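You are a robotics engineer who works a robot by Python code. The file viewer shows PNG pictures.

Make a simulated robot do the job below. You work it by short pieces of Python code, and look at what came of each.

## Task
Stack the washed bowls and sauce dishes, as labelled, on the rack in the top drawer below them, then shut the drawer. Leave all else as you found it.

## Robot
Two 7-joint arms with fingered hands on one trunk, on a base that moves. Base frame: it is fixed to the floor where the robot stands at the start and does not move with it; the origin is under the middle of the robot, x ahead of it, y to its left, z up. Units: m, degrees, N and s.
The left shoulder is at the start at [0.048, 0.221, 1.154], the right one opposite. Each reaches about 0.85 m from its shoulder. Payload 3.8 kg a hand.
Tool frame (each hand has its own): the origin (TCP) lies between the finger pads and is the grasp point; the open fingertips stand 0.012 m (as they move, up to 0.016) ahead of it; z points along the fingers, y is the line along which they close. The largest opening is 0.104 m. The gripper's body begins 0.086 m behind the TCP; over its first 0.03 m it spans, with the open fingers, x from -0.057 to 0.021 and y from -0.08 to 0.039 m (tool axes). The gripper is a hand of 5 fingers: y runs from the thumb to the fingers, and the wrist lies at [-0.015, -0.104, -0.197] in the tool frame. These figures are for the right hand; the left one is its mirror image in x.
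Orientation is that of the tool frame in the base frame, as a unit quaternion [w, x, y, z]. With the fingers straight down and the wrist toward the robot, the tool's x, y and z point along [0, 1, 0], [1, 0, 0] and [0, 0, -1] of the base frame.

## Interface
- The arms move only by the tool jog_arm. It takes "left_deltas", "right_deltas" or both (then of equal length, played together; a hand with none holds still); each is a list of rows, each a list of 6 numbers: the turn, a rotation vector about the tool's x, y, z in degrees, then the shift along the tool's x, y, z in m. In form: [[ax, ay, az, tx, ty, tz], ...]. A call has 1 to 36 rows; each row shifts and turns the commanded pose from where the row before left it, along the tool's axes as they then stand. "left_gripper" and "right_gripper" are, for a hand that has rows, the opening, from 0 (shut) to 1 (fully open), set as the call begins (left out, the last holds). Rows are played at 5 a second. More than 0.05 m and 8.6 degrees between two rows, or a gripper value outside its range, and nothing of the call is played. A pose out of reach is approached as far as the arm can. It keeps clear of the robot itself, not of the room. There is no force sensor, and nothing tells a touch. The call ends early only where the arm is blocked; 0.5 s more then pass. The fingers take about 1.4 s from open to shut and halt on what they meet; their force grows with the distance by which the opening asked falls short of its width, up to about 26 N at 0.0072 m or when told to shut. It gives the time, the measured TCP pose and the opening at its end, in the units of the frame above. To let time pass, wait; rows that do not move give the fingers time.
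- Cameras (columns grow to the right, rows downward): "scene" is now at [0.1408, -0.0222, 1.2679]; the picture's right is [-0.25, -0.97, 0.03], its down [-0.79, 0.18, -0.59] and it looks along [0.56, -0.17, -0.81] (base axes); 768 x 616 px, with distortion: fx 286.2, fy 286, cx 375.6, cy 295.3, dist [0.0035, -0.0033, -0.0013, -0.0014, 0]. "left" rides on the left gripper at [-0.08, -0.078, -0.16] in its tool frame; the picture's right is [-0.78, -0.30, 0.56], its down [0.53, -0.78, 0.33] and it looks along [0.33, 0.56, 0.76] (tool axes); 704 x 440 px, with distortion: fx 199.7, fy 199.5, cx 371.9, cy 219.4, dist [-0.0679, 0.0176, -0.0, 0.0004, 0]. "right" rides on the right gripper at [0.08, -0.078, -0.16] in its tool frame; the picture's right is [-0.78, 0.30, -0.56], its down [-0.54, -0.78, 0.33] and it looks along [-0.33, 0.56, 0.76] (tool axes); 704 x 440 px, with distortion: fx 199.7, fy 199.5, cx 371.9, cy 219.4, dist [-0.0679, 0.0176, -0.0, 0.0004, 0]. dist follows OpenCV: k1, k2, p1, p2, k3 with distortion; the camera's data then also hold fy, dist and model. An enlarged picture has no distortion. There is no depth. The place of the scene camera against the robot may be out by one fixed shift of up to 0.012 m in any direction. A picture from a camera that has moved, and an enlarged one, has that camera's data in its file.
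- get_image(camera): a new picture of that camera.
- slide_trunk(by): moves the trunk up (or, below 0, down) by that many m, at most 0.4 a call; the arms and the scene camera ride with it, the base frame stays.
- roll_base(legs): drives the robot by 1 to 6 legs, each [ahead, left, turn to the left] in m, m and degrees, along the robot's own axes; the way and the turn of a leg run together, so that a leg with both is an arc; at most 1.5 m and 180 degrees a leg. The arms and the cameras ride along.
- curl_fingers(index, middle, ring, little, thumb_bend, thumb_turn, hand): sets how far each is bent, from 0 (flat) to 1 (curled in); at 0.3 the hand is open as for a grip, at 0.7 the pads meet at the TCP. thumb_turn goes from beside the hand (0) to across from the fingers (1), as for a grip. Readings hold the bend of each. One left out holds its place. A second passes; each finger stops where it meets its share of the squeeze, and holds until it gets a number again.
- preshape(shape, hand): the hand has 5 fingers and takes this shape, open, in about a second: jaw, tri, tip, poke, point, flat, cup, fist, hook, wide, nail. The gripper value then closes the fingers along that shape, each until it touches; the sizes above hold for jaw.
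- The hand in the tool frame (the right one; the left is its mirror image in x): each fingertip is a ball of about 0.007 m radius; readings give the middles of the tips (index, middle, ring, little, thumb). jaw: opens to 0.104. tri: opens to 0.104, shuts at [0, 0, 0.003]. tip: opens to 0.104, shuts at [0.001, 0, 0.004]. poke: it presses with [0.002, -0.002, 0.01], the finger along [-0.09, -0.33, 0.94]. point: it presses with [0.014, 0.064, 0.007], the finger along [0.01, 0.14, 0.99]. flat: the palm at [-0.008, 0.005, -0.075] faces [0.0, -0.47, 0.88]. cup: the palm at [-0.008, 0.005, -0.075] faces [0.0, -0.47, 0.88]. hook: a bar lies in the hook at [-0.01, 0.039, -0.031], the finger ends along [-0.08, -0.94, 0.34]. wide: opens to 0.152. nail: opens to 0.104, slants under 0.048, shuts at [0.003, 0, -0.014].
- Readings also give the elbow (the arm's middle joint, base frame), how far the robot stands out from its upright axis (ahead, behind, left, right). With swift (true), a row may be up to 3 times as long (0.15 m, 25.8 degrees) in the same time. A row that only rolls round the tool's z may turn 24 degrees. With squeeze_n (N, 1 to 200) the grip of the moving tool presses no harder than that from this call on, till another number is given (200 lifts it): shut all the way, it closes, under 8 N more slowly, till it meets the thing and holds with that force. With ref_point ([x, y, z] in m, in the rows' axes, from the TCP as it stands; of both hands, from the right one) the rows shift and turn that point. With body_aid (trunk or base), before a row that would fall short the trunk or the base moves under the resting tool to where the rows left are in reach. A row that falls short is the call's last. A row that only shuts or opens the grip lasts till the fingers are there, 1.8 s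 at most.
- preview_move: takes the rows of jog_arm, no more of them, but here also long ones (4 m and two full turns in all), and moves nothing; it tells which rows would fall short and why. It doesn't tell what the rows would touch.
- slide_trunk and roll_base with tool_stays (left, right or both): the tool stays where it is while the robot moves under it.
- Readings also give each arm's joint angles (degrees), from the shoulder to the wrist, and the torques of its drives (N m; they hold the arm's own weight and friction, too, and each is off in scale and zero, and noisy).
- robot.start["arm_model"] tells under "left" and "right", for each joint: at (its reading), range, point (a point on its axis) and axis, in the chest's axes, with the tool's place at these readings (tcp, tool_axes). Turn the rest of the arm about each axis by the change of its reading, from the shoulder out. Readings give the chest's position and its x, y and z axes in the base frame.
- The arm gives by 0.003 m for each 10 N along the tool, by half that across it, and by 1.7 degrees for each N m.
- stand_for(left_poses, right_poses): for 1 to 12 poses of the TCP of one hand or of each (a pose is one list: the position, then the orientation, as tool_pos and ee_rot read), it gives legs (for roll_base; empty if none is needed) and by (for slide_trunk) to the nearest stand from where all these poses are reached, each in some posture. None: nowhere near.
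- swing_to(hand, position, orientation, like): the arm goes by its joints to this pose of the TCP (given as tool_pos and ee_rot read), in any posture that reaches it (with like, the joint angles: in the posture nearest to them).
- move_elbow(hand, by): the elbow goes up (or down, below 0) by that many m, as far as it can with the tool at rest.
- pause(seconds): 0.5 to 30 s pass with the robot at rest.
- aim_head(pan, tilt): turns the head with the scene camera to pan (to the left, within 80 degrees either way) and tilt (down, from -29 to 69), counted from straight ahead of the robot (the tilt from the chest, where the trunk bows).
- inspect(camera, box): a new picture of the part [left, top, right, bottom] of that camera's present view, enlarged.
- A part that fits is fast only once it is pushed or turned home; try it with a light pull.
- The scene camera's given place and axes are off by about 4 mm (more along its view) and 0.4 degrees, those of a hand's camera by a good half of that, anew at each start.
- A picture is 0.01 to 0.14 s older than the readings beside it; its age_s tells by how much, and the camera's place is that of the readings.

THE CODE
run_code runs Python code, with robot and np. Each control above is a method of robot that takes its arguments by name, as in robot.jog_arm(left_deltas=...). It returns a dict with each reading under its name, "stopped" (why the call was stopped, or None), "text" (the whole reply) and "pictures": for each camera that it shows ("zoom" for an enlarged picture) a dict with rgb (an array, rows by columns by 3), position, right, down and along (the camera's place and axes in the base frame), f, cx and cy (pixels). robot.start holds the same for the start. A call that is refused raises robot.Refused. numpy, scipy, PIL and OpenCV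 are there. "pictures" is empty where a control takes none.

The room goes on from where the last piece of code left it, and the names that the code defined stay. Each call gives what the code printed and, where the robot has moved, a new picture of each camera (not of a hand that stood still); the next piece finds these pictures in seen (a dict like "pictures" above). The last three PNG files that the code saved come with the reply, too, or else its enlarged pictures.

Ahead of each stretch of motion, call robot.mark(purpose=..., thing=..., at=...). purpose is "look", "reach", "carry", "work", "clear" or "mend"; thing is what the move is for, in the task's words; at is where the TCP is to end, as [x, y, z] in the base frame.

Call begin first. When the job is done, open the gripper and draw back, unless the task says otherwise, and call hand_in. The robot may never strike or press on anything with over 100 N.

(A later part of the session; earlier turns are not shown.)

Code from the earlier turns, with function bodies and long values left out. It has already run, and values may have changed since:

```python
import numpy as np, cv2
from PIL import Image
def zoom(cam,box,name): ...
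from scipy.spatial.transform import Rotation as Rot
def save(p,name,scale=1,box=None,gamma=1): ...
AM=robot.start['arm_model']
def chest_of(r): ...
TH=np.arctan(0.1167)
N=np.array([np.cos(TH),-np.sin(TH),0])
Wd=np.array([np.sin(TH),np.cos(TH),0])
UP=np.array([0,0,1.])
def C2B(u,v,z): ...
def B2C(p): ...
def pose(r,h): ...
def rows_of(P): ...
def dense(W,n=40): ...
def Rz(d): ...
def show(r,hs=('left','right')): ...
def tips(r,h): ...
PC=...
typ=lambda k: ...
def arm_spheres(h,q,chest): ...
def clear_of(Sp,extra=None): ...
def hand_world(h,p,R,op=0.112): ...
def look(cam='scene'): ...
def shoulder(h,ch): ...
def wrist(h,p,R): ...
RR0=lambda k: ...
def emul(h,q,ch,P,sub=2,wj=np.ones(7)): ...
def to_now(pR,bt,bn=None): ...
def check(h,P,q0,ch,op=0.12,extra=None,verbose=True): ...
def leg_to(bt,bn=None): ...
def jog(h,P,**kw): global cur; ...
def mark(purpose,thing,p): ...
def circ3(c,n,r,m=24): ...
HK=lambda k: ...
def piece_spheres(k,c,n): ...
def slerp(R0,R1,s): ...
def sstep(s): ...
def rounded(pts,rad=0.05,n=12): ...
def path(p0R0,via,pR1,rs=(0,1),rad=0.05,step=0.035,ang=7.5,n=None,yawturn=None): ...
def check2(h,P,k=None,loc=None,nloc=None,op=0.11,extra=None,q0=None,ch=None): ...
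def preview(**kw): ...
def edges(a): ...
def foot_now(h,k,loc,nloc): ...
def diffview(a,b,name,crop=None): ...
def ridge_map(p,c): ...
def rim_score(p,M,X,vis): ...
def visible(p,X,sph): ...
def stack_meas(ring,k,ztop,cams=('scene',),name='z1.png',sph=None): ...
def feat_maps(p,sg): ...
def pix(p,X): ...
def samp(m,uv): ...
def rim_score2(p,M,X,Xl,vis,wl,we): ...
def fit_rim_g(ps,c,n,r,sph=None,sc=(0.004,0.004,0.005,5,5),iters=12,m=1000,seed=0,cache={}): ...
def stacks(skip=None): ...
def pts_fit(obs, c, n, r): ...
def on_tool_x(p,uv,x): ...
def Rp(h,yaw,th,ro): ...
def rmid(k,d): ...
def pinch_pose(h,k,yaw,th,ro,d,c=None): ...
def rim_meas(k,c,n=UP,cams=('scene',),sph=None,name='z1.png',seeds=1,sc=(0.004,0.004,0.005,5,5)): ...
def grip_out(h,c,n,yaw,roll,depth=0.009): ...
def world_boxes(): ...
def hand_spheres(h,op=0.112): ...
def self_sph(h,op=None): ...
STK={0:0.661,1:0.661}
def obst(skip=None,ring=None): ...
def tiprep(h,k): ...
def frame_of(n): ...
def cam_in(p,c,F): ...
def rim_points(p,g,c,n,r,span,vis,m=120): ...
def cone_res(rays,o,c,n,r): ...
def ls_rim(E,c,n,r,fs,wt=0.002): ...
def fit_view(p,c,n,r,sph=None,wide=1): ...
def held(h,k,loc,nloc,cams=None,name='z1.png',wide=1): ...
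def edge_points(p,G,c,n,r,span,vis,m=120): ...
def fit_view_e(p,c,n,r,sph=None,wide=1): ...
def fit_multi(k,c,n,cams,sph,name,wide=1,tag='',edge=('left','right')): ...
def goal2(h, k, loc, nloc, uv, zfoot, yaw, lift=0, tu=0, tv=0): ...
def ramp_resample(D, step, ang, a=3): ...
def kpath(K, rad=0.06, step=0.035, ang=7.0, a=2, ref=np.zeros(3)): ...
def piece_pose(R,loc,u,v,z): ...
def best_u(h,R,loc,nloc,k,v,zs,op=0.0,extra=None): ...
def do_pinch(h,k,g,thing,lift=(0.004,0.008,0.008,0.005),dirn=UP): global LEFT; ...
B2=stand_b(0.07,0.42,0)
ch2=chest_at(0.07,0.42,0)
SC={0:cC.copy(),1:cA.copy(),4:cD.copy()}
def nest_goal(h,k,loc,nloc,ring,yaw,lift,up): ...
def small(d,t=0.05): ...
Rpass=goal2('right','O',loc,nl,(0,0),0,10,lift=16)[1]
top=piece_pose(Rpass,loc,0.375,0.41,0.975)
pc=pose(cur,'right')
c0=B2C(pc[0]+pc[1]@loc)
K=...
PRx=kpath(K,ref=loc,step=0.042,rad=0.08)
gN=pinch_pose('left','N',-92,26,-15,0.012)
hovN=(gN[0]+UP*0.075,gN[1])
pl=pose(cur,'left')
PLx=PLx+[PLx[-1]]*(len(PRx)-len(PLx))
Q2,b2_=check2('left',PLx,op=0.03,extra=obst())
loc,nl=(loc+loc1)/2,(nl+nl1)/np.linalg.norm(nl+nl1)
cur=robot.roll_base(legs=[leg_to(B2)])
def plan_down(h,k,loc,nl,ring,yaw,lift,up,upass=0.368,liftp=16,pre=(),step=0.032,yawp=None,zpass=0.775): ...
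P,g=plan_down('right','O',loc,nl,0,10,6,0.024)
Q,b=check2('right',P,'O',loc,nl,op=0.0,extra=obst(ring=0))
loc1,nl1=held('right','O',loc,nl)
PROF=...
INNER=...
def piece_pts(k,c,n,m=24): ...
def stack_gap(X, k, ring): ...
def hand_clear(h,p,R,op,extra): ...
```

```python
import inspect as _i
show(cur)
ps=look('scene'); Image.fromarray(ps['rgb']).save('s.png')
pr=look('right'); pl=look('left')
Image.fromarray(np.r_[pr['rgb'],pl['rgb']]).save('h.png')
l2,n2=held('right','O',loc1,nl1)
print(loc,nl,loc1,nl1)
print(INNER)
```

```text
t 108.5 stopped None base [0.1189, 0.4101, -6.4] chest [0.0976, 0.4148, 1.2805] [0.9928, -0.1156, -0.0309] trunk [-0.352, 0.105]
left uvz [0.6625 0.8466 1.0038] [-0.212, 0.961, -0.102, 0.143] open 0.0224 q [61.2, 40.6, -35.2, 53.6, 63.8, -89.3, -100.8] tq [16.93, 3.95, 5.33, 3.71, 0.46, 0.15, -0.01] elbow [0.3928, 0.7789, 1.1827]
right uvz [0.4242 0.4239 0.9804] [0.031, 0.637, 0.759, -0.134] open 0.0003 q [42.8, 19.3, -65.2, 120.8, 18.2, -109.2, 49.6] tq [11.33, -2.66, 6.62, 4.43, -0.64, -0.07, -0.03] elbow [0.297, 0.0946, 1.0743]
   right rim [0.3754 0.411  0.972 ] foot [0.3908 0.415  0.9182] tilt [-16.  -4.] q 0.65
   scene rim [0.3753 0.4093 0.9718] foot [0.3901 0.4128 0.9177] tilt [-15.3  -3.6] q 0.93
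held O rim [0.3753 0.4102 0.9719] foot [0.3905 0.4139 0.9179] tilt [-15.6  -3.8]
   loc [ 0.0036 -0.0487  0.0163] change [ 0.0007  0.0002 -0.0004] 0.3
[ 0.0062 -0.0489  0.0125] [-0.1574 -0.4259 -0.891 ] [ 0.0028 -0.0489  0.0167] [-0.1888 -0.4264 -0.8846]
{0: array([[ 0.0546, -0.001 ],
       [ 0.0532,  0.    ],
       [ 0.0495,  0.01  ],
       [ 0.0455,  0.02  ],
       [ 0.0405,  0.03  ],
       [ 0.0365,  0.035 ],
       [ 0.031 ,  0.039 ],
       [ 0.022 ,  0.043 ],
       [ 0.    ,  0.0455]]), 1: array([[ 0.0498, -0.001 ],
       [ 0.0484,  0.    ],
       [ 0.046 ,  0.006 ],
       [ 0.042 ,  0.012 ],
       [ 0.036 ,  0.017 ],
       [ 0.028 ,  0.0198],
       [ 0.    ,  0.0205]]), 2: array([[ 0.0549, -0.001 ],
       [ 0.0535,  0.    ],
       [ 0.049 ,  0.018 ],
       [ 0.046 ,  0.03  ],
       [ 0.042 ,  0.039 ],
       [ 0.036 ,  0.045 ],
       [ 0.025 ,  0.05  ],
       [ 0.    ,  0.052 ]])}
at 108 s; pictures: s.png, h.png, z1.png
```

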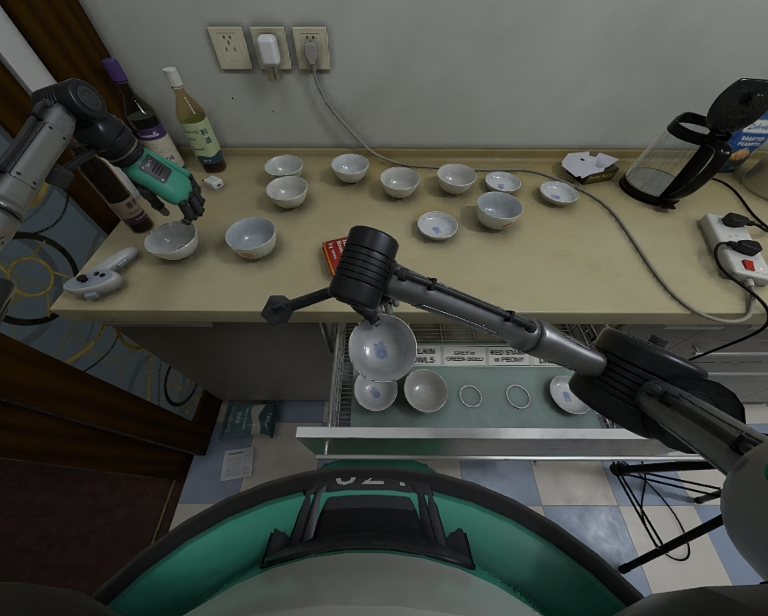

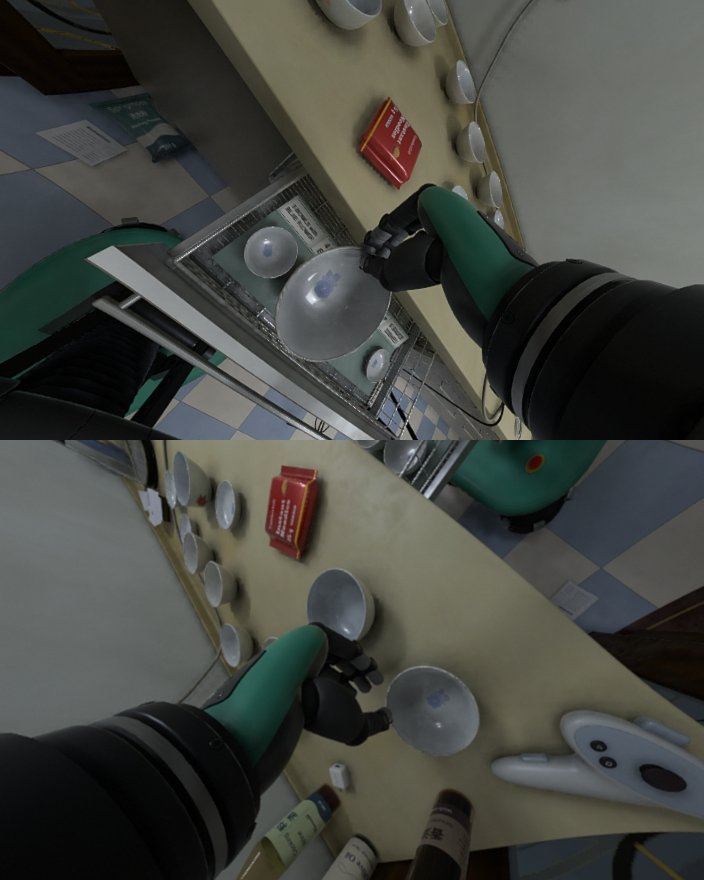

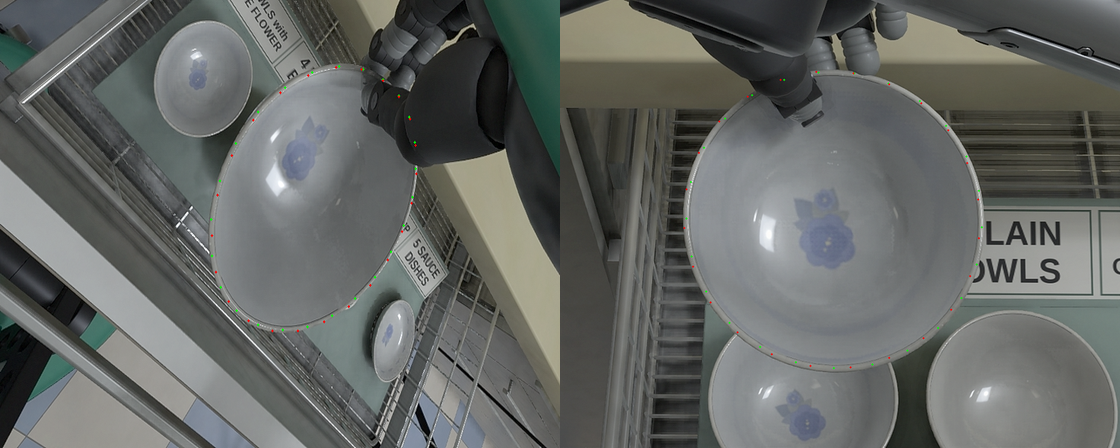

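```python
locO,nlO=l2,n2
def plan_way(h,k,loc,nl,ring,yaw,lift,up,way,pre=(),step=0.032,rad=0.03,start=None):
    g=nest_goal(h,k,loc,nl,ring,yaw,lift,up); v=B2C(g[0]+g[1]@loc)[1]
    K=[start or pose(cur,h)]+list(pre)
    for w in way:
        z,lf,u=w[:3]; yw=w[3] if len(w)>3 else yaw
        K.append(piece_pose(goal2(h,k,loc,nl,(0,0),0,yw,lift=lf)[1],loc,u,v,z))
    K.append(g)
    return kpath(K,ref=loc,step=step,rad=rad),g
def gaps(h,P,k,loc,nl,ring,op=0.0):
    out=[]
    for p,R in P:
        c=p+R@loc;n=R@nl
        Sx=hand_world(h,p,R,op)
        cl=clear_of(Sx); kk=min(cl,key=cl.get)
        out.append((B2C(c).round(3),round(stack_gap(piece_pts(k,c,n),k,ring),4),kk,cl[kk]))
    return out
P,g=plan_way('right','O',locO,nlO,0,10,6,0.023,[(0.88,24,0.365),(0.80,26,0.365),(0.745,26,0.377),(0.715,20,0.392),(0.70,13,0.404)])
Q,b=check2('right',P,'O',locO,nlO,op=0.0,extra=obst(None,0))
for x in gaps('right',P,'O',locO,nlO,0): print(x)
print(preview(right=P))
print(B2C(g[0]))
T=hand_world('right',*g,0.0); 
print(PROF)
```

```text
right 12 rows; end q [ 35.   6. -77.  62.  15. -67.  52.] q6 min -109.0 q4 62.0 121.0 {'h.counter': 0.01, 'h.railL': 0.043, 'a.counter': 0.027}
  piece {'face': 0.033, 'railL': 0.04, 'railF': 0.026, 's2': 0.026}
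(array([0.375, 0.41 , 0.972]), 0.251, 'counter', 0.103)
(array([0.374, 0.411, 0.96 ]), 0.2395, 'counter', 0.095)
(array([0.371, 0.414, 0.938]), 0.2166, 'counter', 0.079)
(array([0.368, 0.418, 0.903]), 0.1823, 'counter', 0.06)
(array([0.365, 0.42 , 0.87 ]), 0.1487, 'counter', 0.043)
(array([0.365, 0.421, 0.837]), 0.1163, 'counter', 0.038)
(array([0.366, 0.421, 0.804]), 0.0843, 'counter', 0.037)
(array([0.371, 0.421, 0.773]), 0.0549, 'counter', 0.036)
(array([0.379, 0.421, 0.743]), 0.0308, 'counter', 0.026)
(array([0.391, 0.421, 0.718]), 0.0131, 'counter', 0.01)
(array([0.403, 0.421, 0.7  ]), 0.0076, 'counter', 0.017)
(array([0.407, 0.421, 0.689]), 0.0044, 'counter', 0.021)
(array([0.408, 0.421, 0.684]), 0.0034, 'counter', 0.019)
True
[0.4589 0.4295 0.6829]
{0: array([[0.0556, 0.    ],
       [0.0541, 0.005 ],
       [0.0522, 0.01  ],
       [0.0503, 0.015 ],
       [0.0482, 0.02  ],
       [0.046 , 0.025 ],
       [0.0435, 0.03  ],
       [0.04  , 0.035 ],
       [0.0355, 0.04  ],
       [0.029 , 0.045 ],
       [0.0215, 0.0485],
       [0.0215, 0.056 ]]), 1: array([[0.0507, 0.    ],
       [0.0499, 0.003 ],
       [0.0486, 0.006 ],
       [0.047 , 0.009 ],
       [0.0452, 0.012 ],
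       [0.0428, 0.015 ],
       [0.0393, 0.018 ],
       [0.034 , 0.021 ],
       [0.028 , 0.023 ],
       [0.028 , 0.027 ]]), 2: array([[0.056 , 0.    ],
       [0.0545, 0.006 ],
       [0.052 , 0.018 ],
       [0.049 , 0.03  ],
       [0.0455, 0.039 ],
       [0.04  , 0.047 ],
       [0.032 , 0.052 ],
       [0.0235, 0.055 ],
       [0.0235, 0.061 ]])}
at 108 s; pictures: scene
```

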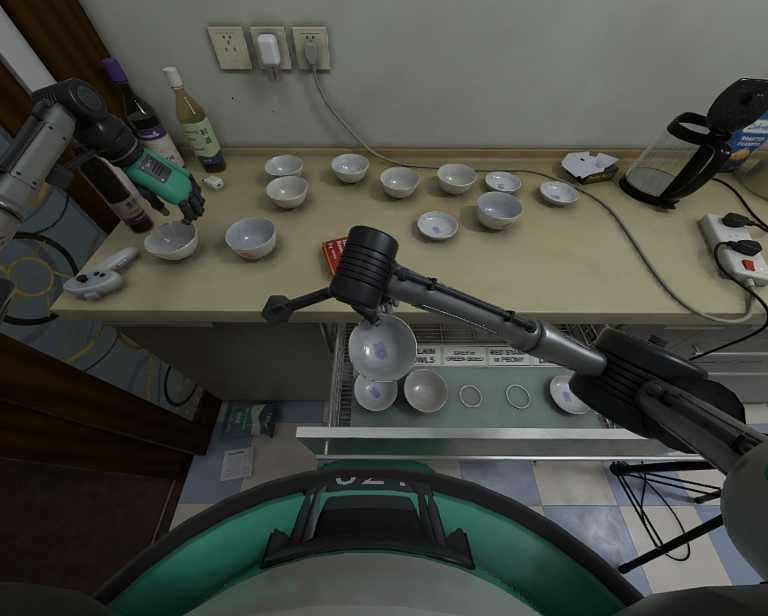

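```python
def score_way(h,k,loc,nl,ring,P,op=0.0,q0=None,ch=None):
    D=dense(P,2)
    Q=emul(h,q0 if q0 is not None else cur[h+'_joint angles'],ch or chest_of(cur),D,sub=1)
    ex=stacks(ring);best={}
    for (p,R),q in zip(D,Q):
        c=p+R@loc;n=R@nl
        for pre_,cl in (('h.',clear_of(hand_world(h,p,R,op),ex)),('a.',clear_of(arm_spheres(h,q,ch or chest_of(cur)),ex)),('p.',clear_of(piece_spheres(k,c,n),ex))):
            for kk,v in cl.items(): best[pre_+kk]=min(best.get(pre_+kk,9),v)
    return {kk:v for kk,v in best.items() if v<0.035},Q
for yaw in (-30,-15,0,10,20):
    for way in ([(0.88,24,0.365),(0.80,26,0.365),(0.745,28,0.375),(0.715,26,0.386),(0.70,16,0.402)],):
        P,g=plan_way('right','O',locO,nlO,0,yaw,6,0.023,way)
        b,Q=score_way('right','O',locO,nlO,0,P)
        print(yaw,b,Q[-1].round(),Q[:,5].min().round(),[x[1] for x in gaps('right',P,'O',locO,nlO,0)[-5:]])
```

```text
-30 {'h.counter': -0.014, 'h.s2': 0.029, 'a.counter': 0.013, 'p.face': 0.031, 'p.railF': 0.024, 'p.s2': 0.027} [ 30.   4. -65.  60.   9. -80.  81.] -115.0 [0.0125, 0.0066, 0.0053, 0.0038, 0.0034]
-15 {'h.counter': 0.012, 'a.counter': 0.017, 'p.face': 0.032, 'p.railF': 0.026, 'p.s2': 0.027} [ 33.   5. -70.  60.  12. -75.  70.] -112.0 [0.0122, 0.0067, 0.0051, 0.0038, 0.0034]
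0 {'h.counter': 0.016, 'a.counter': 0.023, 'p.face': 0.033, 'p.railF': 0.026, 'p.s2': 0.027} [ 35.   5. -75.  61.  14. -70.  60.] -109.0 [0.0132, 0.0068, 0.0053, 0.0038, 0.0034]
10 {'h.counter': 0.015, 'a.counter': 0.027, 'p.face': 0.033, 'p.railF': 0.026, 'p.s2': 0.026} [ 36.   6. -77.  62.  15. -67.  52.] -109.0 [0.0131, 0.0068, 0.0052, 0.0038, 0.0034]
20 {'h.face': 0.032, 'h.counter': 0.015, 'h.railL': 0.028, 'a.counter': 0.031, 'p.face': 0.033, 'p.railF': 0.025, 'p.s2': 0.025} [ 36.   6. -80.  63.  17. -63.  45.] -109.0 [0.0132, 0.0068, 0.0053, 0.0038, 0.0034]
at 108 s; pictures: none, as the robot has not moved
```

```python
def finger_gap(h,p,R,ring,k,op=0.0):
    Sx=hand_world(h,p,R,op); rim=circ3(SC[ring]-UP*0.001,UP,RR0(k),90)
    d=np.linalg.norm(Sx[:,None,:3]-rim[None],axis=2)-Sx[:,3:4]-0.001
    return float(d.min())
for lf in (0,3,6,9,12,15):
    best=None
    for dx in np.arange(-0.004,0.0041,0.001):
        for up in np.arange(0.010,0.03,0.0005):
            p,R=nest_goal('right','O',locO,nlO,0,10,lf,up); p=p+Rz(10)@N*dx
            a=stack_gap(piece_pts('O',p+R@locO,R@nlO),'O',0); f=finger_gap('right',p,R,0,'O',0.002)
            if a>=0.0005 and f>=0.001:
                if best is None or up<best[0]: best=(round(up,4),round(dx,4),round(a,4),round(f,4))
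                break
    print(lf,best)
```

```text
0 (np.float64(0.021), np.float64(0.004), 0.0014, 0.0012)
3 (np.float64(0.0185), np.float64(0.004), 0.0018, 0.0011)
6 (np.float64(0.016), np.float64(0.004), 0.0019, 0.001)
9 (np.float64(0.0155), np.float64(0.003), 0.0007, 0.0027)
12 (np.float64(0.0175), np.float64(0.004), 0.0008, 0.0077)
15 (np.float64(0.0205), np.float64(0.004), 0.0008, 0.0136)
at 108 s; pictures: none, as the robot has not moved
```

```python
def nest_goal(h,k,loc,nloc,ring,yaw,lift,up,dx=0.003):
    c=B2C(SC[ring]); p,R=goal2(h,k,loc,nloc,c[:2],0,yaw,lift=lift)
    n=R@nloc; rim=p+R@loc; mid=rim-n*HK(k)*0.5
    d=C2B(c[0],c[1],0)-np.r_[mid[:2],0]+UP*(c[2]+up-rim[2])+Rz(yaw)@N*dx
    return p+d,R
print(B2C(PC['N']))
c2,n2=fit_multi('N',PC['N'],UP,['left','scene'],self_sph('left'),'z1.png',1,'N')
P,g=plan_way('right','O',locO,nlO,0,10,8,0.0185,[(0.88,24,0.365),(0.80,26,0.365),(0.745,28,0.375),(0.715,26,0.386),(0.698,16,0.402)])
b,Q=score_way('right','O',locO,nlO,0,P);print(len(P),b,[x[1] for x in gaps('right',P,'O',locO,nlO,0)[-6:]],[round(finger_gap('right',*x,0,'O',0.002),4) for x in P[-3:]])
gN=pinch_pose('left','N',-92,26,-15,0.014)
print(B2C(gN[0]),gN[1][:,2], B2C(pose(cur,'left')[0]))
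```

```text
[0.6664 0.892  0.9402]
   left rim [0.6665 0.8933 0.941 ] foot [0.6662 0.893  0.8848] tilt [0.3 0.2] q 1.0
   scene rim [0.6651 0.8913 0.9416] foot [0.6656 0.8911 0.8854] tilt [-0.5  0.2] q 0.95
N N rim [0.6658 0.8923 0.9413] foot [0.6659 0.8921 0.8851] tilt [-0.1  0.2]
14 {'h.counter': 0.016, 'a.counter': 0.031, 'p.face': 0.033, 'p.railF': 0.025, 'p.s2': 0.023} [0.0408, 0.0168, 0.0064, 0.0043, 0.003, 0.0024] [0.0264, 0.0119, 0.0048]
[0.6637 0.8416 0.9292] [ 0.3196  0.3797 -0.8682] [0.6625 0.8466 1.0038]
at 108 s; pictures: z1.png
```

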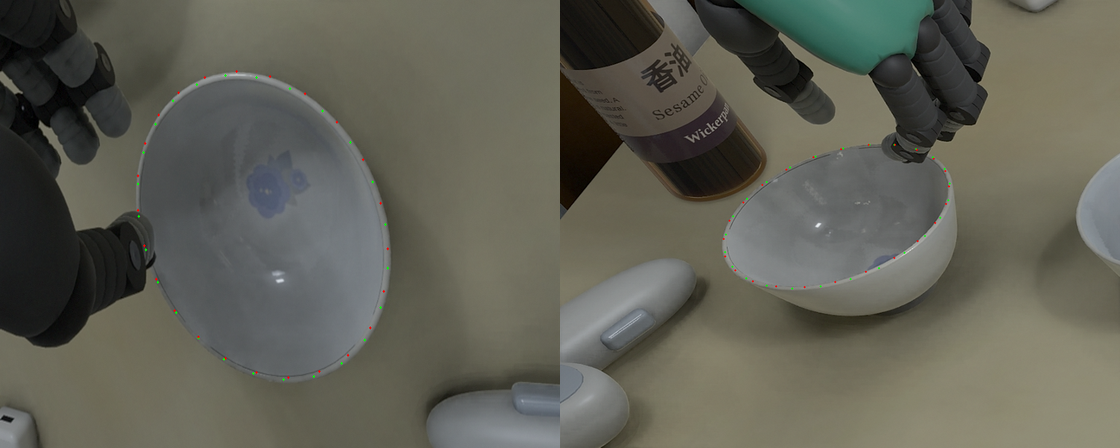

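```python
def pad(P,n,front=False):
    k=n-len(P)
    return ([P[0]]*k+P) if front else (P+[P[-1]]*k)
def jog2(Pl,Pr,gl=None,gr=None,**kw):
    global cur
    n=max(len(Pl),len(Pr)); Pl=pad(list(Pl),n); Pr=pad(list(Pr),n)
    if gl is not None: kw['left_gripper']=float(gl)
    if gr is not None: kw['right_gripper']=float(gr)
    cur=robot.jog_arm(left_deltas=rows_of(Pl),right_deltas=rows_of(Pr),**kw)
    if cur['stopped']: print('STOPPED',cur['stopped'])
    return cur
PC['N']=C2B(0.6662,0.8924,0.9404)
gN=pinch_pose('left','N',-92,26,-15,0.014)
Pl=kpath([pose(cur,'left'),(gN[0]-gN[1][:,2]*0.025+UP*0.012,gN[1]),gN],step=0.009,rad=0.02)
print(len(Pl),len(P))
check('left',Pl,cur['left_joint angles'],chest_of(cur),0.024,obst('N'))
if preview(left=pad(Pl,max(len(P),len(Pl))),right=pad(P,max(len(P),len(Pl)))):
    mark('carry','bowl with blue flower',g[0])
    jog2(Pl,P)
    show(cur); tiprep('left','N')
    held('right','O',locO,nlO)
```

```text
12 14
left 11 rows; end q [  57.   37.  -36.   48.   63.  -81. -104.] q6 min -89.0 q4 48.0 56.0 {'h.counter': 0.023, 'h.M': 0.015}
t 112.0 stopped None base [0.1188, 0.4097, -6.4] chest [0.0974, 0.4122, 1.2812] [0.9928, -0.1157, -0.0307] trunk [-0.352, 0.105]
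left uvz [0.6643 0.8391 0.9295] [-0.213, 0.961, -0.103, 0.144] open 0.0224 q [56.7, 37.2, -35.8, 47.4, 62.6, -80.9, -104.5] tq [17.22, 4.07, 4.5, 3.83, 0.42, 0.12, 0.02] elbow [0.392, 0.7647, 1.1592]
right uvz [0.4615 0.4289 0.6784] [-0.028, 0.664, 0.725, -0.18] open 0.0003 q [34.5, 6.1, -77.2, 62.3, 12.0, -65.4, 54.1] tq [10.88, -3.82, 4.66, 5.28, -0.48, -0.1, -0.02] elbow [0.276, 0.1666, 1.0374]
open 0.0224 dz [-0.0236 -0.0198 -0.0133  0.0002 -0.0057] r [0.0673 0.0705 0.0783 0.0908 0.0346]
   right rim [0.4104 0.4187 0.6775] foot [0.4194 0.4216 0.6221] tilt [-9.2 -2.9] q 0.73
   scene rim [0.4095 0.4173 0.6774] foot [0.4184 0.4188 0.6219] tilt [-9.1 -1.5] q 0.97
held O rim [0.41   0.418  0.6774] foot [0.4189 0.4202 0.622 ] tilt [-9.1 -2.2]
   loc [ 0.0016 -0.05    0.0166] change [-0.002  -0.0012  0.0003] 1.3
at 112 s; pictures: scene, right, left, z1.png
```

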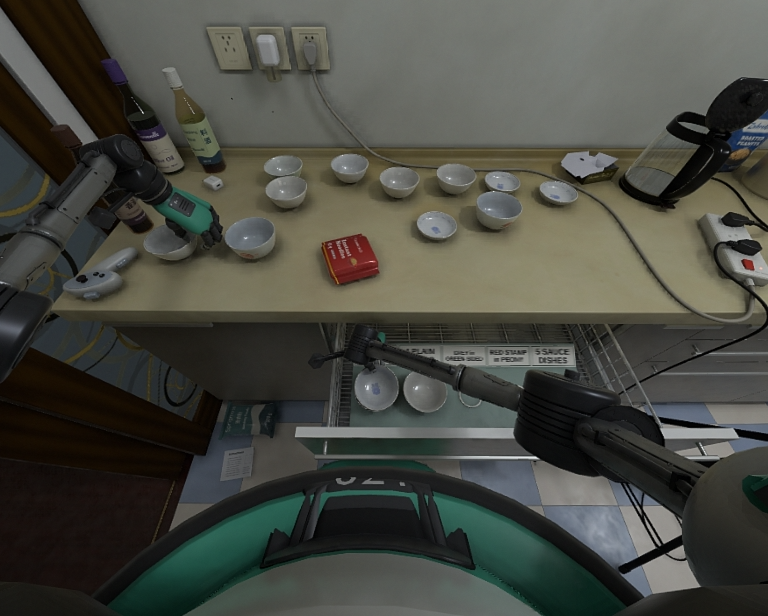

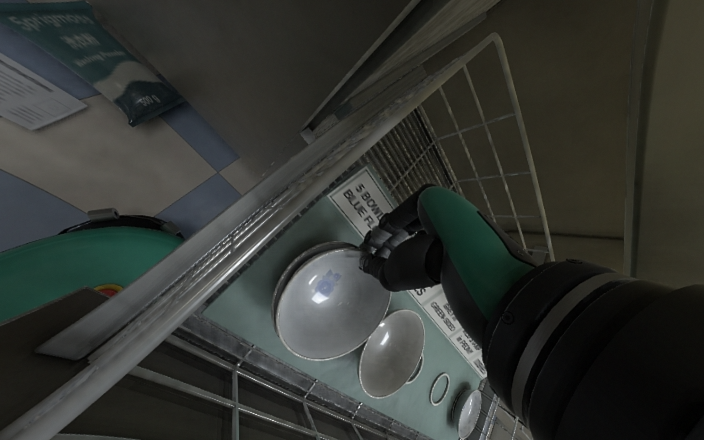

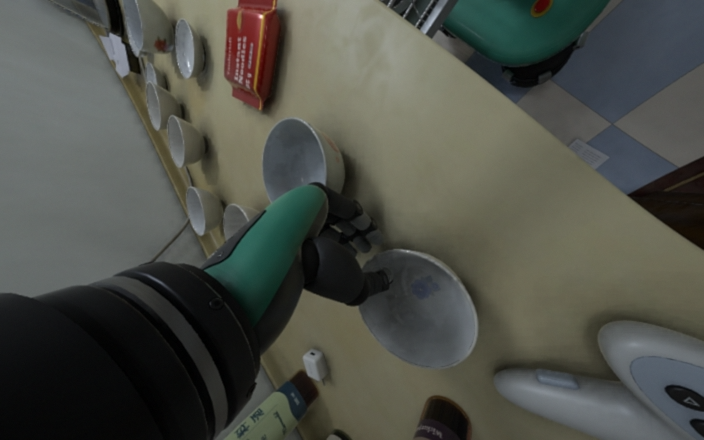

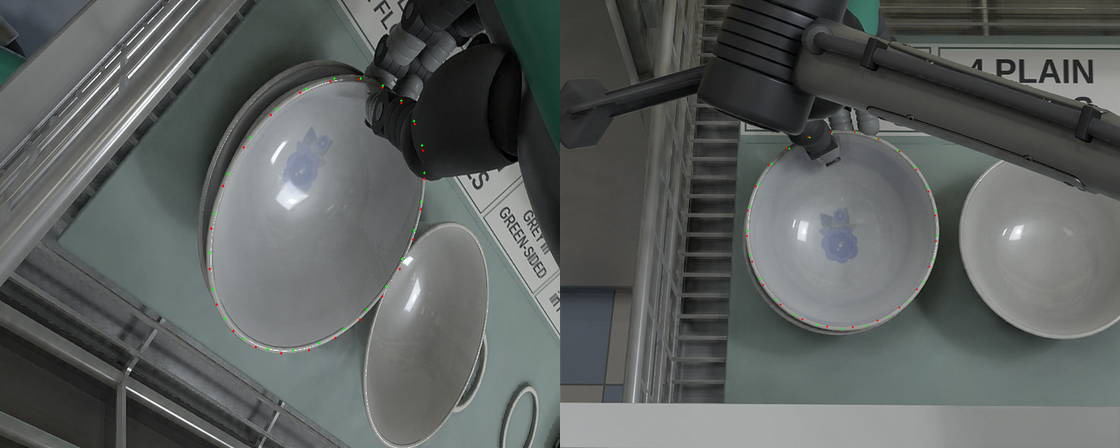

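```python
pr=pose(cur,'right')
mark('clear','bowl with blue flower',pr[0])
pl=pose(cur,'left')
Pl=[pl,((pl[0]+gN[0])/2,gN[1]),gN,gN]
jog2(Pl,[pr]*4,gr=0.21)
show(cur); tiprep('left','N')
c2,n2=fit_multi('O',SC[0]+UP*0.012,UP,['right','scene'],self_sph('right'),'z1.png',1,'O')
```

```text
t 113.1 stopped None base [0.1188, 0.4097, -6.4] chest [0.0971, 0.4121, 1.2813] [0.9928, -0.1157, -0.0305] trunk [-0.352, 0.105]
left uvz [0.6637 0.8414 0.9296] [-0.213, 0.961, -0.103, 0.144] open 0.0224 q [56.5, 37.5, -35.7, 47.4, 62.7, -80.9, -104.8] tq [17.05, 4.1, 4.63, 4.2, 0.39, 0.13, 0.04] elbow [0.3939, 0.7657, 1.1604]
right uvz [0.4616 0.429  0.6781] [-0.028, 0.664, 0.725, -0.18] open 0.0144 q [34.6, 5.9, -77.1, 62.0, 12.1, -65.3, 54.0] tq [10.83, -3.97, 4.58, 5.07, -0.42, -0.04, -0.02] elbow [0.2745, 0.1677, 1.0394]
open 0.0224 dz [-0.0235 -0.0197 -0.0132  0.0003 -0.0056] r [0.065  0.0681 0.0759 0.0885 0.0322]
   right rim [0.4117 0.4212 0.6736] foot [0.4123 0.4208 0.6174] tilt [-0.6  0.4] q 0.86
   scene rim [0.4108 0.4202 0.6743] foot [0.4119 0.4191 0.6181] tilt [-1.1  1.1] q 0.91
O O rim [0.4112 0.4207 0.674 ] foot [0.4121 0.42   0.6178] tilt [-0.9  0.8]
at 113 s; pictures: scene, right, z1.png
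```

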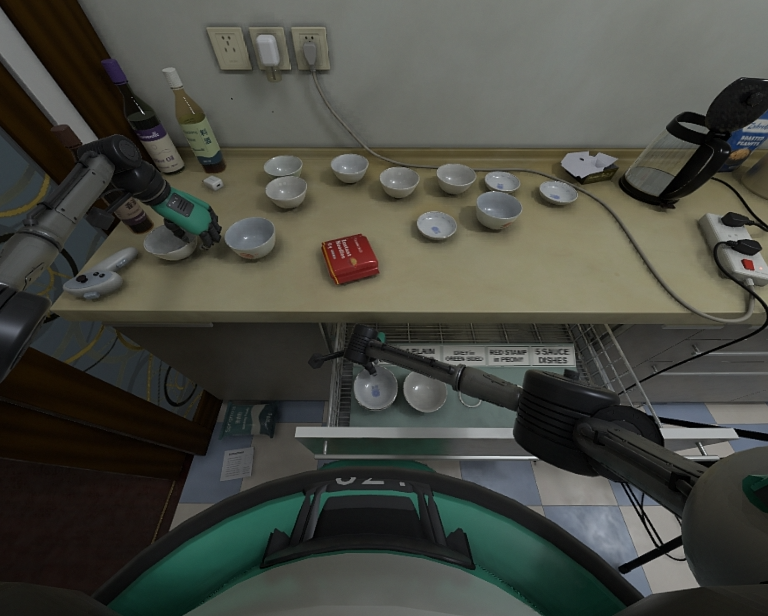

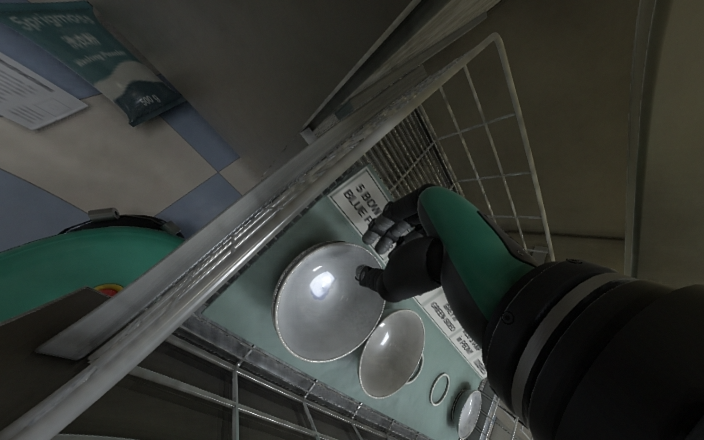

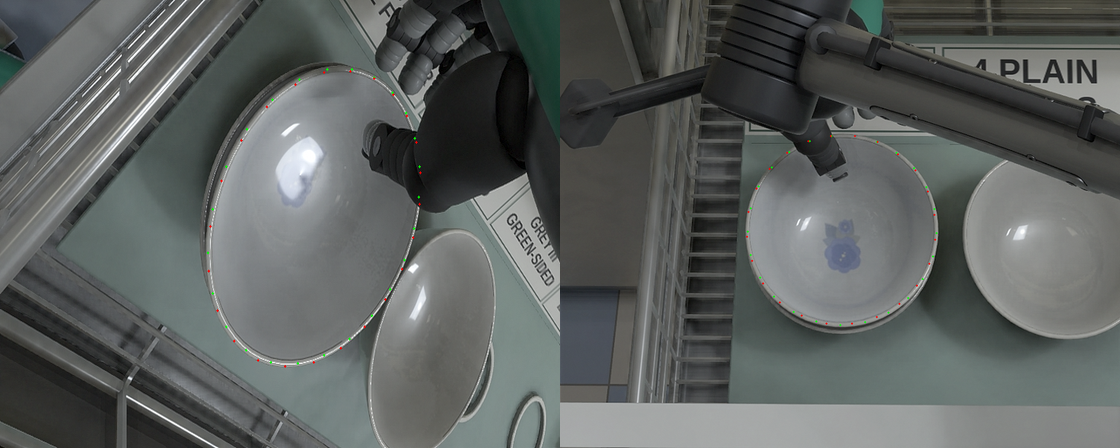

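```python
STK[0]=0.6745; SC[0]=C2B(0.411,0.4208,0.674)
print(AM['left']['range'],AM['right']['range'])
print({k:v for k,v in cur.items() if k not in('text','pictures')})
print({k:v for k,v in robot.start.items() if k in('left_tool_pos','left_ee_rot','right_tool_pos','right_ee_rot','left_joint angles','right_joint angles','chest position','chest axes')})
```

```text
[[-66.0, 170.0], [-23.0, 147.0], [-147.0, 147.0], [2.0, 144.0], [-164.0, 164.0], [-115.0, 115.0], [-172.0, 172.0]] [[-66.0, 170.0], [-23.0, 147.0], [-147.0, 147.0], [2.0, 144.0], [-164.0, 164.0], [-115.0, 115.0], [-172.0, 172.0]]
{'stopped': None, 'time': 113.1, 'left_tool_pos': [0.7568, 0.7588, 0.9296], 'left_ee_rot': [-0.213, 0.961, -0.103, 0.144], 'left_opening': 0.0224, 'left_shape': 'jaw', 'left_bend': [0.61, 0.61, 0.61, 0.61, 0.62, 1.0], 'left_fingertips': [[-0.0066, 0.0179, 0.0038], [0.011, 0.0184, 0.0039], [0.0275, 0.0192, 0.0004], [0.0428, 0.0212, -0.012], [0.0003, -0.0192, 0.0038]], 'left_joint angles': [56.5, 37.5, -35.7, 47.4, 62.7, -80.9, -104.8], 'left_joint torques': [17.05, 4.1, 4.63, 4.2, 0.39, 0.13, 0.04], 'left_elbow': [0.3939, 0.7657, 1.1604], 'right_tool_pos': [0.5082, 0.3726, 0.6781], 'right_ee_rot': [-0.028, 0.664, 0.725, -0.18], 'right_opening': 0.0144, 'right_shape': 'jaw', 'right_bend': [0.61, 0.64, 0.66, 0.66, 0.64, 1.0], 'right_fingertips': [[0.0067, 0.0177, 0.0052], [-0.0111, 0.015, 0.0041], [-0.028, 0.0137, -0.0005], [-0.0431, 0.0148, -0.0124], [0.0005, -0.0171, 0.0037]], 'right_joint angles': [34.6, 5.9, -77.1, 62.0, 12.1, -65.3, 54.0], 'right_joint torques': [10.83, -3.97, 4.58, 5.07, -0.42, -0.04, -0.02], 'right_elbow': [0.2745, 0.1677, 1.0394], "left joints allow a turn about the tool's z of": [20.0, -230.0], "right joints allow a turn about the tool's z of": [40.0, -80.0], 'trunk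 travel left (down, up)': [-0.352, 0.105], 'robot x, y, heading': [0.1188, 0.4097, -6.4], 'stands out': [0.639, 0.36, 0.478, 0.355], 'chest position': [0.0971, 0.4121, 1.2813], 'chest axes': [[0.9928, -0.1157, -0.0305], [0.1158, 0.9933, -0.0001], [0.0303, -0.0034, 0.9995]], 'head pan, tilt': [0.1, 52.0]}
{'left_tool_pos': [0.385, 0.1929, 0.8529], 'left_ee_rot': [0.0, 0.707, 0.707, -0.001], 'left_joint angles': [-4.2, 17.0, -6.4, 143.2, 6.1, -92.4, 17.3], 'right_tool_pos': [0.4012, -0.1573, 0.7973], 'right_ee_rot': [0.0, 0.707, 0.707, 0.0], 'right_joint angles': [-5.9, 10.7, -13.3, 134.0, -3.6, -82.8, 17.1], 'chest position': [0.0087, 0.0006, 1.1606], 'chest axes': [[0.9911, 0.0, -0.1332], [0.0, 1.0, 0.0], [0.1332, 0.0, 0.9911]]}
at 113 s; pictures: none, as the robot has not moved
```

```python
_AM={h:dict(P=np.array(AM[h]['point'],float),A=np.array([np.array(a)/np.linalg.norm(a) for a in AM[h]['axis']]),at=np.array(AM[h]['at'],float),tcp=np.array(AM[h]['tcp'],float),T=np.array(AM[h]['tool_axes']).T,rg=np.array(AM[h]['range'],float)) for h in('left','right')}
def _rod(a,t):
    c,s=np.cos(t),np.sin(t);x,y,z=a;C=1-c
    return np.array([[c+x*x*C,x*y*C-z*s,x*z*C+y*s],[y*x*C+z*s,c+y*y*C,y*z*C-x*s],[z*x*C-y*s,z*y*C+x*s,c+z*z*C]])
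def fkj(h,q,ch):
    m=_AM[h];R=ch[1];t=ch[0];P=np.zeros((7,3));A=np.zeros((7,3));d=np.radians(q-m['at'])
    for i in range(7):
        p=m['P'][i];P[i]=R@p+t;A[i]=R@m['A'][i];Ri=_rod(m['A'][i],d[i]);t=R@(p-Ri@p)+t;R=R@Ri
    pos=R@m['tcp']+t
    return pos,R@m['T'],np.r_[np.cross(A,pos-P).T,A.T],P
def fk(h,q,chest=None,full=False):
    p,R,J,P=fkj(h,np.asarray(q,float),chest if chest is not None else (np.zeros(3),np.eye(3)))
    return (p,R,P) if full else (p,R)
def jac(h,q,ch): return fkj(h,np.asarray(q,float),ch)[:3]
def _rv(R):
    w=np.array([R[2,1]-R[1,2],R[0,2]-R[2,0],R[1,0]-R[0,1]])/2;s=np.linalg.norm(w);c=(np.trace(R)-1)/2
    return w if s<1e-9 else w/s*np.arctan2(s,c)
def ikf(h,pt,Rt,ch,q,it=40,mg=3):
    rg=_AM[h]['rg'];q=np.array(q,float)
    for _ in range(it):
        p,R,J,P=fkj(h,q,ch);e=np.r_[pt-p,_rv(Rt@R.T)*0.3];J=J.copy();J[3:]*=0.3
        if np.linalg.norm(e)<2e-4: break
        free=np.ones(7)
        for _2 in range(3):
            Jf=J*free;dq=Jf.T@np.linalg.solve(Jf@Jf.T+2e-5*np.eye(6),e);dq*=min(1,0.35/max(abs(dq).max(),1e-9))
            qn=q+np.degrees(dq);bad=((qn<rg[:,0]+mg)&(dq<0)|(qn>rg[:,1]-mg)&(dq>0))&(free>0)
            if not bad.any(): break
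            free[bad]=0
        q=np.clip(qn,rg[:,0]+mg,rg[:,1]-mg)
    return q,np.linalg.norm(e)
print(np.round(AM['left']['point'],3)); print(np.round(AM['left']['axis'],2),AM['left']['at'])
ch=chest_of(cur)
for h in('left','right'): print(fk(h,cur[h+'_joint angles'],ch)[0]-pose(cur,h)[0])
def chest_for(u,v,hd,dz):
    # dz: trunk height over the start's (0 .. 0.12 known, linear beyond)
    f=dz/0.12;lp=np.array([0.0087+(-0.0217-0.0087)*f,0,1.1606+dz]);pit=np.radians(7.65+(1.75-7.65)*f)
    Rn=Rz(hd-np.degrees(TH));return Rn@lp+C2B(u,v,0),Rn@_rod([0,1,0],pit)
c=chest_for(0.07,0.42,0.26,0.12);print(c[0],ch[0])
for hd,h in((90,'right'),(-90,'left')):
    for dz in(0,0.06,0.12): print(hd,dz,B2C(shoulder(h,chest_for(0.07,0,hd,dz))))
```

```text
[[ 0.04   0.152  0.   ]
 [ 0.04   0.221  0.   ]
 [ 0.034  0.247 -0.083]
 [ 0.048  0.303 -0.281]
 [ 0.139  0.275 -0.227]
 [ 0.284  0.208 -0.071]
 [ 0.322  0.208 -0.11 ]]
[[ 0.   -1.    0.  ]
 [ 1.    0.   -0.07]
 [ 0.07 -0.29  0.95]
 [-0.13 -0.95 -0.28]
 [-0.65  0.3  -0.7 ]
 [-0.21 -0.95 -0.21]
 [-0.7   0.    0.71]] [-4.23, 16.98, -6.4, 143.16, 6.15, -92.38, 17.33]
[-0.0015  0.0007 -0.0002]
[ 0.0004 -0.0009  0.0008]
[0.0966 0.4115 1.2806] [0.0971 0.4121 1.2813]
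90 0 [0.2911 0.0482 1.1555]
90 0.06 [0.2911 0.0332 1.2175]
90 0.12 [0.2911 0.0181 1.2796]
-90 0 [ 0.2911 -0.0482  1.1555]
-90 0.06 [ 0.2911 -0.0332  1.2175]
-90 0.12 [ 0.2911 -0.0181  1.2796]
at 113 s; pictures: none, as the robot has not moved
```

```python
RINGOF={'N':0,'J':0,'Q':0,'H':1,'I':1,'L':1,'K':2,'R':2,'B':3,'M':3,'E':4,'F':4,'G':4,'P':4}
def pg(h,k,yaw,ro=-15): return pinch_pose(h,k,yaw,20 if typ(k)==1 else 26,ro,0.008 if typ(k)==1 else 0.014)
def room(h,k,yaw,gone=(),ro=-15):
    g=pg(h,k,yaw,ro);ex={n:o for n,o in obst(k).items() if n not in gone}
    Sx=hand_world(h,*g,0.024);c=clear_of(Sx,ex);c['wall']=round(1.08-float((Sx[:,:3]@N+Sx[:,3]).max()),3);c.pop('counter')
    kk=min(c,key=c.get);return c[kk],kk
for h,sg in(('left',-1),('right',1)):
    print(h)
    for k in 'KLJIHBEFGM':
        s=''
        for y in(0,30,60,90,120,150):
            g=pg(h,k,sg*y);w=B2C(wrist(h,*g));r=room(h,k,sg*y)
            s+=' | %d: w(%.2f,%.2f,%.2f) %.3f%s'%(sg*y,*w,*r)
        print(k,s)
```

```text
left
K  | 0: w(1.02,0.66,1.15) -0.025wall | -30: w(0.99,0.64,1.15) -0.017wall | -60: w(0.96,0.64,1.15) 0.019wall | -90: w(0.94,0.65,1.15) 0.030J | -120: w(0.92,0.68,1.15) 0.004L | -150: w(0.92,0.70,1.15) -0.022L
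L  | 0: w(0.90,0.63,1.15) -0.025K | -30: w(0.88,0.61,1.15) -0.008K | -60: w(0.85,0.61,1.15) 0.026K | -90: w(0.82,0.62,1.15) 0.049J | -120: w(0.81,0.65,1.15) 0.075K | -150: w(0.81,0.67,1.15) 0.056M
J  | 0: w(1.03,0.46,1.15) -0.035wall | -30: w(1.00,0.45,1.15) -0.027wall | -60: w(0.97,0.44,1.15) 0.009wall | -90: w(0.95,0.46,1.15) 0.012I | -120: w(0.93,0.48,1.15) -0.002I | -150: w(0.93,0.51,1.15) 0.008I
I  | 0: w(0.95,0.32,1.15) 0.039wall | -30: w(0.93,0.30,1.15) 0.047wall | -60: w(0.90,0.30,1.15) 0.010H | -90: w(0.87,0.31,1.15) -0.002H | -120: w(0.86,0.34,1.15) 0.013H | -150: w(0.86,0.37,1.15) 0.033E
H  | 0: w(0.97,0.16,1.15) 0.020wall | -30: w(0.95,0.14,1.15) 0.028wall | -60: w(0.92,0.14,1.15) 0.017F | -90: w(0.89,0.15,1.15) 0.008F | -120: w(0.88,0.18,1.15) 0.018F | -150: w(0.87,0.20,1.15) 0.004B
B  | 0: w(0.83,0.07,1.15) 0.013H | -30: w(0.80,0.05,1.15) 0.026F | -60: w(0.77,0.05,1.15) 0.042F | -90: w(0.75,0.07,1.15) 0.072F | -120: w(0.73,0.09,1.15) 0.113G | -150: w(0.73,0.12,1.15) 0.114E
E  | 0: w(0.77,0.23,1.12) 0.025I | -30: w(0.74,0.22,1.12) 0.031B | -60: w(0.73,0.23,1.12) 0.001B | -90: w(0.71,0.25,1.12) -0.003B | -120: w(0.71,0.27,1.12) 0.015B | -150: w(0.72,0.29,1.12) 0.053B
F  | 0: w(0.96,0.01,1.12) 0.019wall | -30: w(0.94,0.01,1.12) 0.025wall | -60: w(0.92,0.02,1.12) 0.044G | -90: w(0.91,0.03,1.12) 0.012G | -120: w(0.90,0.05,1.12) 0.005G | -150: w(0.91,0.07,1.12) 0.020G
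G  | 0: w(0.91,-0.14,1.12) 0.053F | -30: w(0.89,-0.14,1.12) 0.076wall | -60: w(0.87,-0.13,1.12) 0.105wall | -90: w(0.85,-0.11,1.12) 0.117F | -120: w(0.85,-0.09,1.12) 0.116F | -150: w(0.86,-0.07,1.12) 0.109B
M  | 0: w(0.72,0.67,1.15) 0.032L | -30: w(0.70,0.66,1.15) 0.025L | -60: w(0.67,0.65,1.15) 0.048L | -90: w(0.64,0.67,1.15) 0.088L | -120: w(0.62,0.69,1.15) 0.134L | -150: w(0.62,0.72,1.15) 0.129N
right
K  | 0: w(1.02,0.73,1.15) -0.025wall | 30: w(0.99,0.75,1.15) -0.017wall | 60: w(0.96,0.75,1.15) 0.019wall | 90: w(0.94,0.74,1.15) 0.058L | 120: w(0.92,0.71,1.15) 0.043L | 150: w(0.92,0.68,1.15) 0.004L
L  | 0: w(0.90,0.70,1.15) -0.022K | 30: w(0.88,0.72,1.15) -0.026K | 60: w(0.85,0.72,1.15) -0.008K | 90: w(0.82,0.70,1.15) 0.026K | 120: w(0.81,0.68,1.15) 0.058M | 150: w(0.81,0.65,1.15) 0.031M
J  | 0: w(1.03,0.54,1.15) -0.035wall | 30: w(1.00,0.55,1.15) -0.027wall | 60: w(0.97,0.55,1.15) 0.009wall | 90: w(0.95,0.54,1.15) 0.030K | 120: w(0.93,0.52,1.15) 0.031K | 150: w(0.93,0.49,1.15) 0.038L
I  | 0: w(0.95,0.39,1.15) 0.039wall | 30: w(0.93,0.41,1.15) 0.018J | 60: w(0.90,0.41,1.15) -0.002J | 90: w(0.87,0.40,1.15) 0.005J | 120: w(0.86,0.37,1.15) 0.036J | 150: w(0.86,0.34,1.15) 0.079J
H  | 0: w(0.97,0.23,1.15) 0.020wall | 30: w(0.95,0.25,1.15) 0.028wall | 60: w(0.92,0.25,1.15) 0.024I | 90: w(0.89,0.24,1.15) 0.002I | 120: w(0.88,0.21,1.15) 0.003I | 150: w(0.87,0.18,1.15) 0.032I
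B  | 0: w(0.83,0.15,1.15) 0.021H | 30: w(0.80,0.16,1.15) 0.003H | 60: w(0.77,0.17,1.15) 0.013H | 90: w(0.75,0.15,1.15) 0.023E | 120: w(0.73,0.13,1.15) 0.022E | 150: w(0.73,0.10,1.15) 0.040E
E  | 0: w(0.77,0.30,1.12) 0.031H | 30: w(0.74,0.31,1.12) 0.025I | 60: w(0.73,0.30,1.12) 0.026I | 90: w(0.71,0.28,1.12) 0.062I | 120: w(0.71,0.26,1.12) 0.102I | 150: w(0.72,0.24,1.12) 0.100B
F  | 0: w(0.96,0.09,1.12) 0.019wall | 30: w(0.94,0.09,1.12) 0.025wall | 60: w(0.92,0.08,1.12) 0.004H | 90: w(0.91,0.06,1.12) -0.014H | 120: w(0.90,0.04,1.12) -0.013H | 150: w(0.91,0.02,1.12) 0.011B
G  | 0: w(0.91,-0.06,1.12) 0.070wall | 30: w(0.89,-0.06,1.12) 0.033F | 60: w(0.87,-0.07,1.12) 0.007F | 90: w(0.85,-0.08,1.12) 0.008F | 120: w(0.85,-0.10,1.12) 0.027F | 150: w(0.86,-0.12,1.12) 0.065F
M  | 0: w(0.72,0.75,1.15) 0.025L | 30: w(0.70,0.77,1.15) 0.047L | 60: w(0.67,0.77,1.15) 0.037N | 90: w(0.64,0.75,1.15) 0.017N | 120: w(0.62,0.73,1.15) 0.022N | 150: w(0.62,0.70,1.15) 0.053N
at 113 s; pictures: none, as the robot has not moved
```

```python
def plan_out(h,ring,then=(),step=0.04,lean=14,uo=0.405):
    p,R=pose(cur,h);c=B2C(p)
    Rl=Rot.from_rotvec(-Wd*np.radians(lean)).as_matrix()@R
    K=[(p,R),(p-R[:,2]*0.008+UP*0.026,R),(C2B(uo+0.02,c[1],c[2]+0.075),Rl),(C2B(uo,c[1],0.86),Rl)]+list(then)
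    return K
K=plan_out('right',0,lean=8)
Rk=K[-1][1]
K[-1]=(C2B(0.405,0.41,0.90),Rk)
K+=[(C2B(0.405,0.33,0.95),Rk),(C2B(0.40,0.08,0.95),Rz(-15)@Rk)]
P=kpath(K,rad=0.04,step=0.045)
Q,b=check('right',P,cur['right_joint angles'],chest_of(cur),0.024,stacks(0))
print([round(finger_gap('right',*x,0,'O',0.024),4) for x in dense(P[:5],2)])
print([tuple(B2C(x[0]).round(3)) for x in P])
print(preview(right=P))
```

```text
right 15 rows; end q [ 23.  93. -48. 137.  40. -66.  61.] q6 min -104.0 q4 62.0 140.0 {'h.counter': 0.004, 'h.railL': 0.043, 'a.counter': 0.031}
[0.0069, 0.0053, 0.0074, 0.015, 0.0271, 0.0454, 0.0657, 0.0878, 0.1099]
[(np.float64(0.462), np.float64(0.429), np.float64(0.678)), (np.float64(0.462), np.float64(0.43), np.float64(0.693)), (np.float64(0.454), np.float64(0.43), np.float64(0.72)), (np.float64(0.429), np.float64(0.428), np.float64(0.756)), (np.float64(0.419), np.float64(0.423), np.float64(0.799)), (np.float64(0.413), np.float64(0.418), np.float64(0.842)), (np.float64(0.407), np.float64(0.409), np.float64(0.884)), (np.float64(0.405), np.float64(0.381), np.float64(0.918)), (np.float64(0.405), np.float64(0.343), np.float64(0.94)), (np.float64(0.404), np.float64(0.3), np.float64(0.95)), (np.float64(0.404), np.float64(0.256), np.float64(0.95)), (np.float64(0.403), np.float64(0.212), np.float64(0.95)), (np.float64(0.402), np.float64(0.168), np.float64(0.95)), (np.float64(0.401), np.float64(0.124), np.float64(0.95)), (np.float64(0.4), np.float64(0.095), np.float64(0.95)), (np.float64(0.4), np.float64(0.08), np.float64(0.95))]
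True
at 113 s; pictures: scene
```

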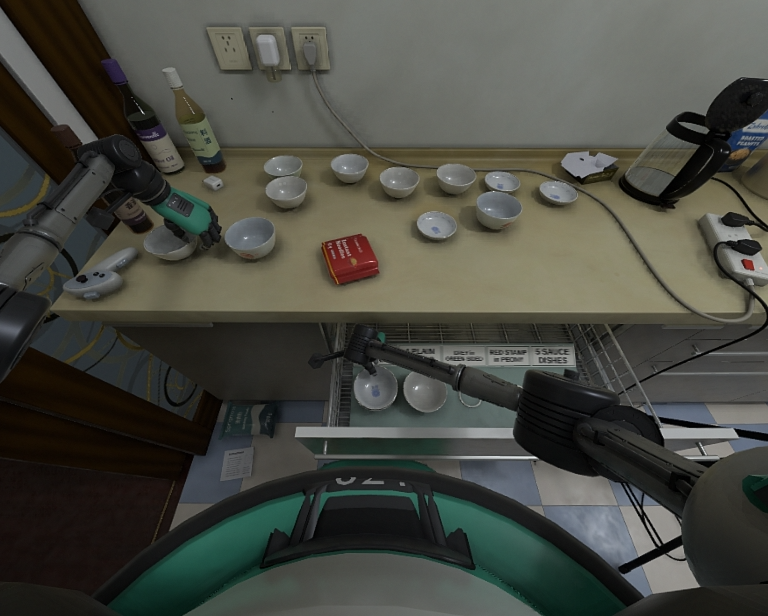

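```python
def plan_out(h,lean=14,uo=0.405,ztop=0.86):
    p,R=pose(cur,h);c=B2C(p)
    Rl=Rot.from_rotvec(-Wd*np.radians(lean)).as_matrix()@R
    Rm=Rot.from_rotvec(-Wd*np.radians(lean*0.45)).as_matrix()@R
    return [(p,R),(p+UP*0.022-N*0.002,Rm),(C2B(uo+0.015,c[1],c[2]+0.06),Rl),(C2B(uo,c[1],ztop),Rl)]
for lean in(10,14):
  for end in((0.41,0.14,0.90),(0.40,0.10,0.90)):
    K=plan_out('right',lean=lean,ztop=0.80)
    Rk=K[-1][1];R0=K[0][1]
    K[-1]=(C2B(0.408,0.41,0.80),Rk)
    K+=[(C2B(0.405,0.30,0.89),Rk),(C2B(*end),Rz(-20)@Rk)]
    P=kpath(K,rad=0.04,step=0.045)
    Q,b=check('right',P,cur['right_joint angles'],chest_of(cur),0.024,stacks(0))
    print([round(finger_gap('right',*x,0,'O',0.024),4) for x in dense(P[:4],2)])
```

```text
right 12 rows; end q [ 28.  73. -59. 133.  24. -80.  69.] q6 min -91.0 q4 62.0 133.0 {'h.counter': 0.017, 'h.railL': 0.043, 'a.counter': 0.031}
[0.0069, 0.0047, 0.0049, 0.0091, 0.0209, 0.0408, 0.0619]
right 13 rows; end q [ 27.  82. -60. 133.  26. -72.  70.] q6 min -91.0 q4 62.0 134.0 {'h.counter': 0.017, 'h.railL': 0.043, 'a.counter': 0.031}
[0.0069, 0.0047, 0.0049, 0.009, 0.0206, 0.0403, 0.0612]
right 13 rows; end q [ 28.  74. -62. 134.  18. -80.  73.] q6 min -90.0 q4 62.0 135.0 {'h.counter': 0.02, 'h.railL': 0.043, 'a.counter': 0.031}
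[0.0069, 0.0052, 0.0046, 0.0056, 0.0118, 0.0263, 0.0441]
right 13 rows; end q [ 27.  83. -63. 135.  19. -72.  75.] q6 min -90.0 q4 62.0 136.0 {'h.face': 0.049, 'h.counter': 0.02, 'h.railL': 0.043, 'a.counter': 0.031}
[0.0069, 0.0051, 0.0046, 0.0062, 0.0139, 0.0312, 0.0515]
at 113 s; pictures: none, as the robot has not moved
```

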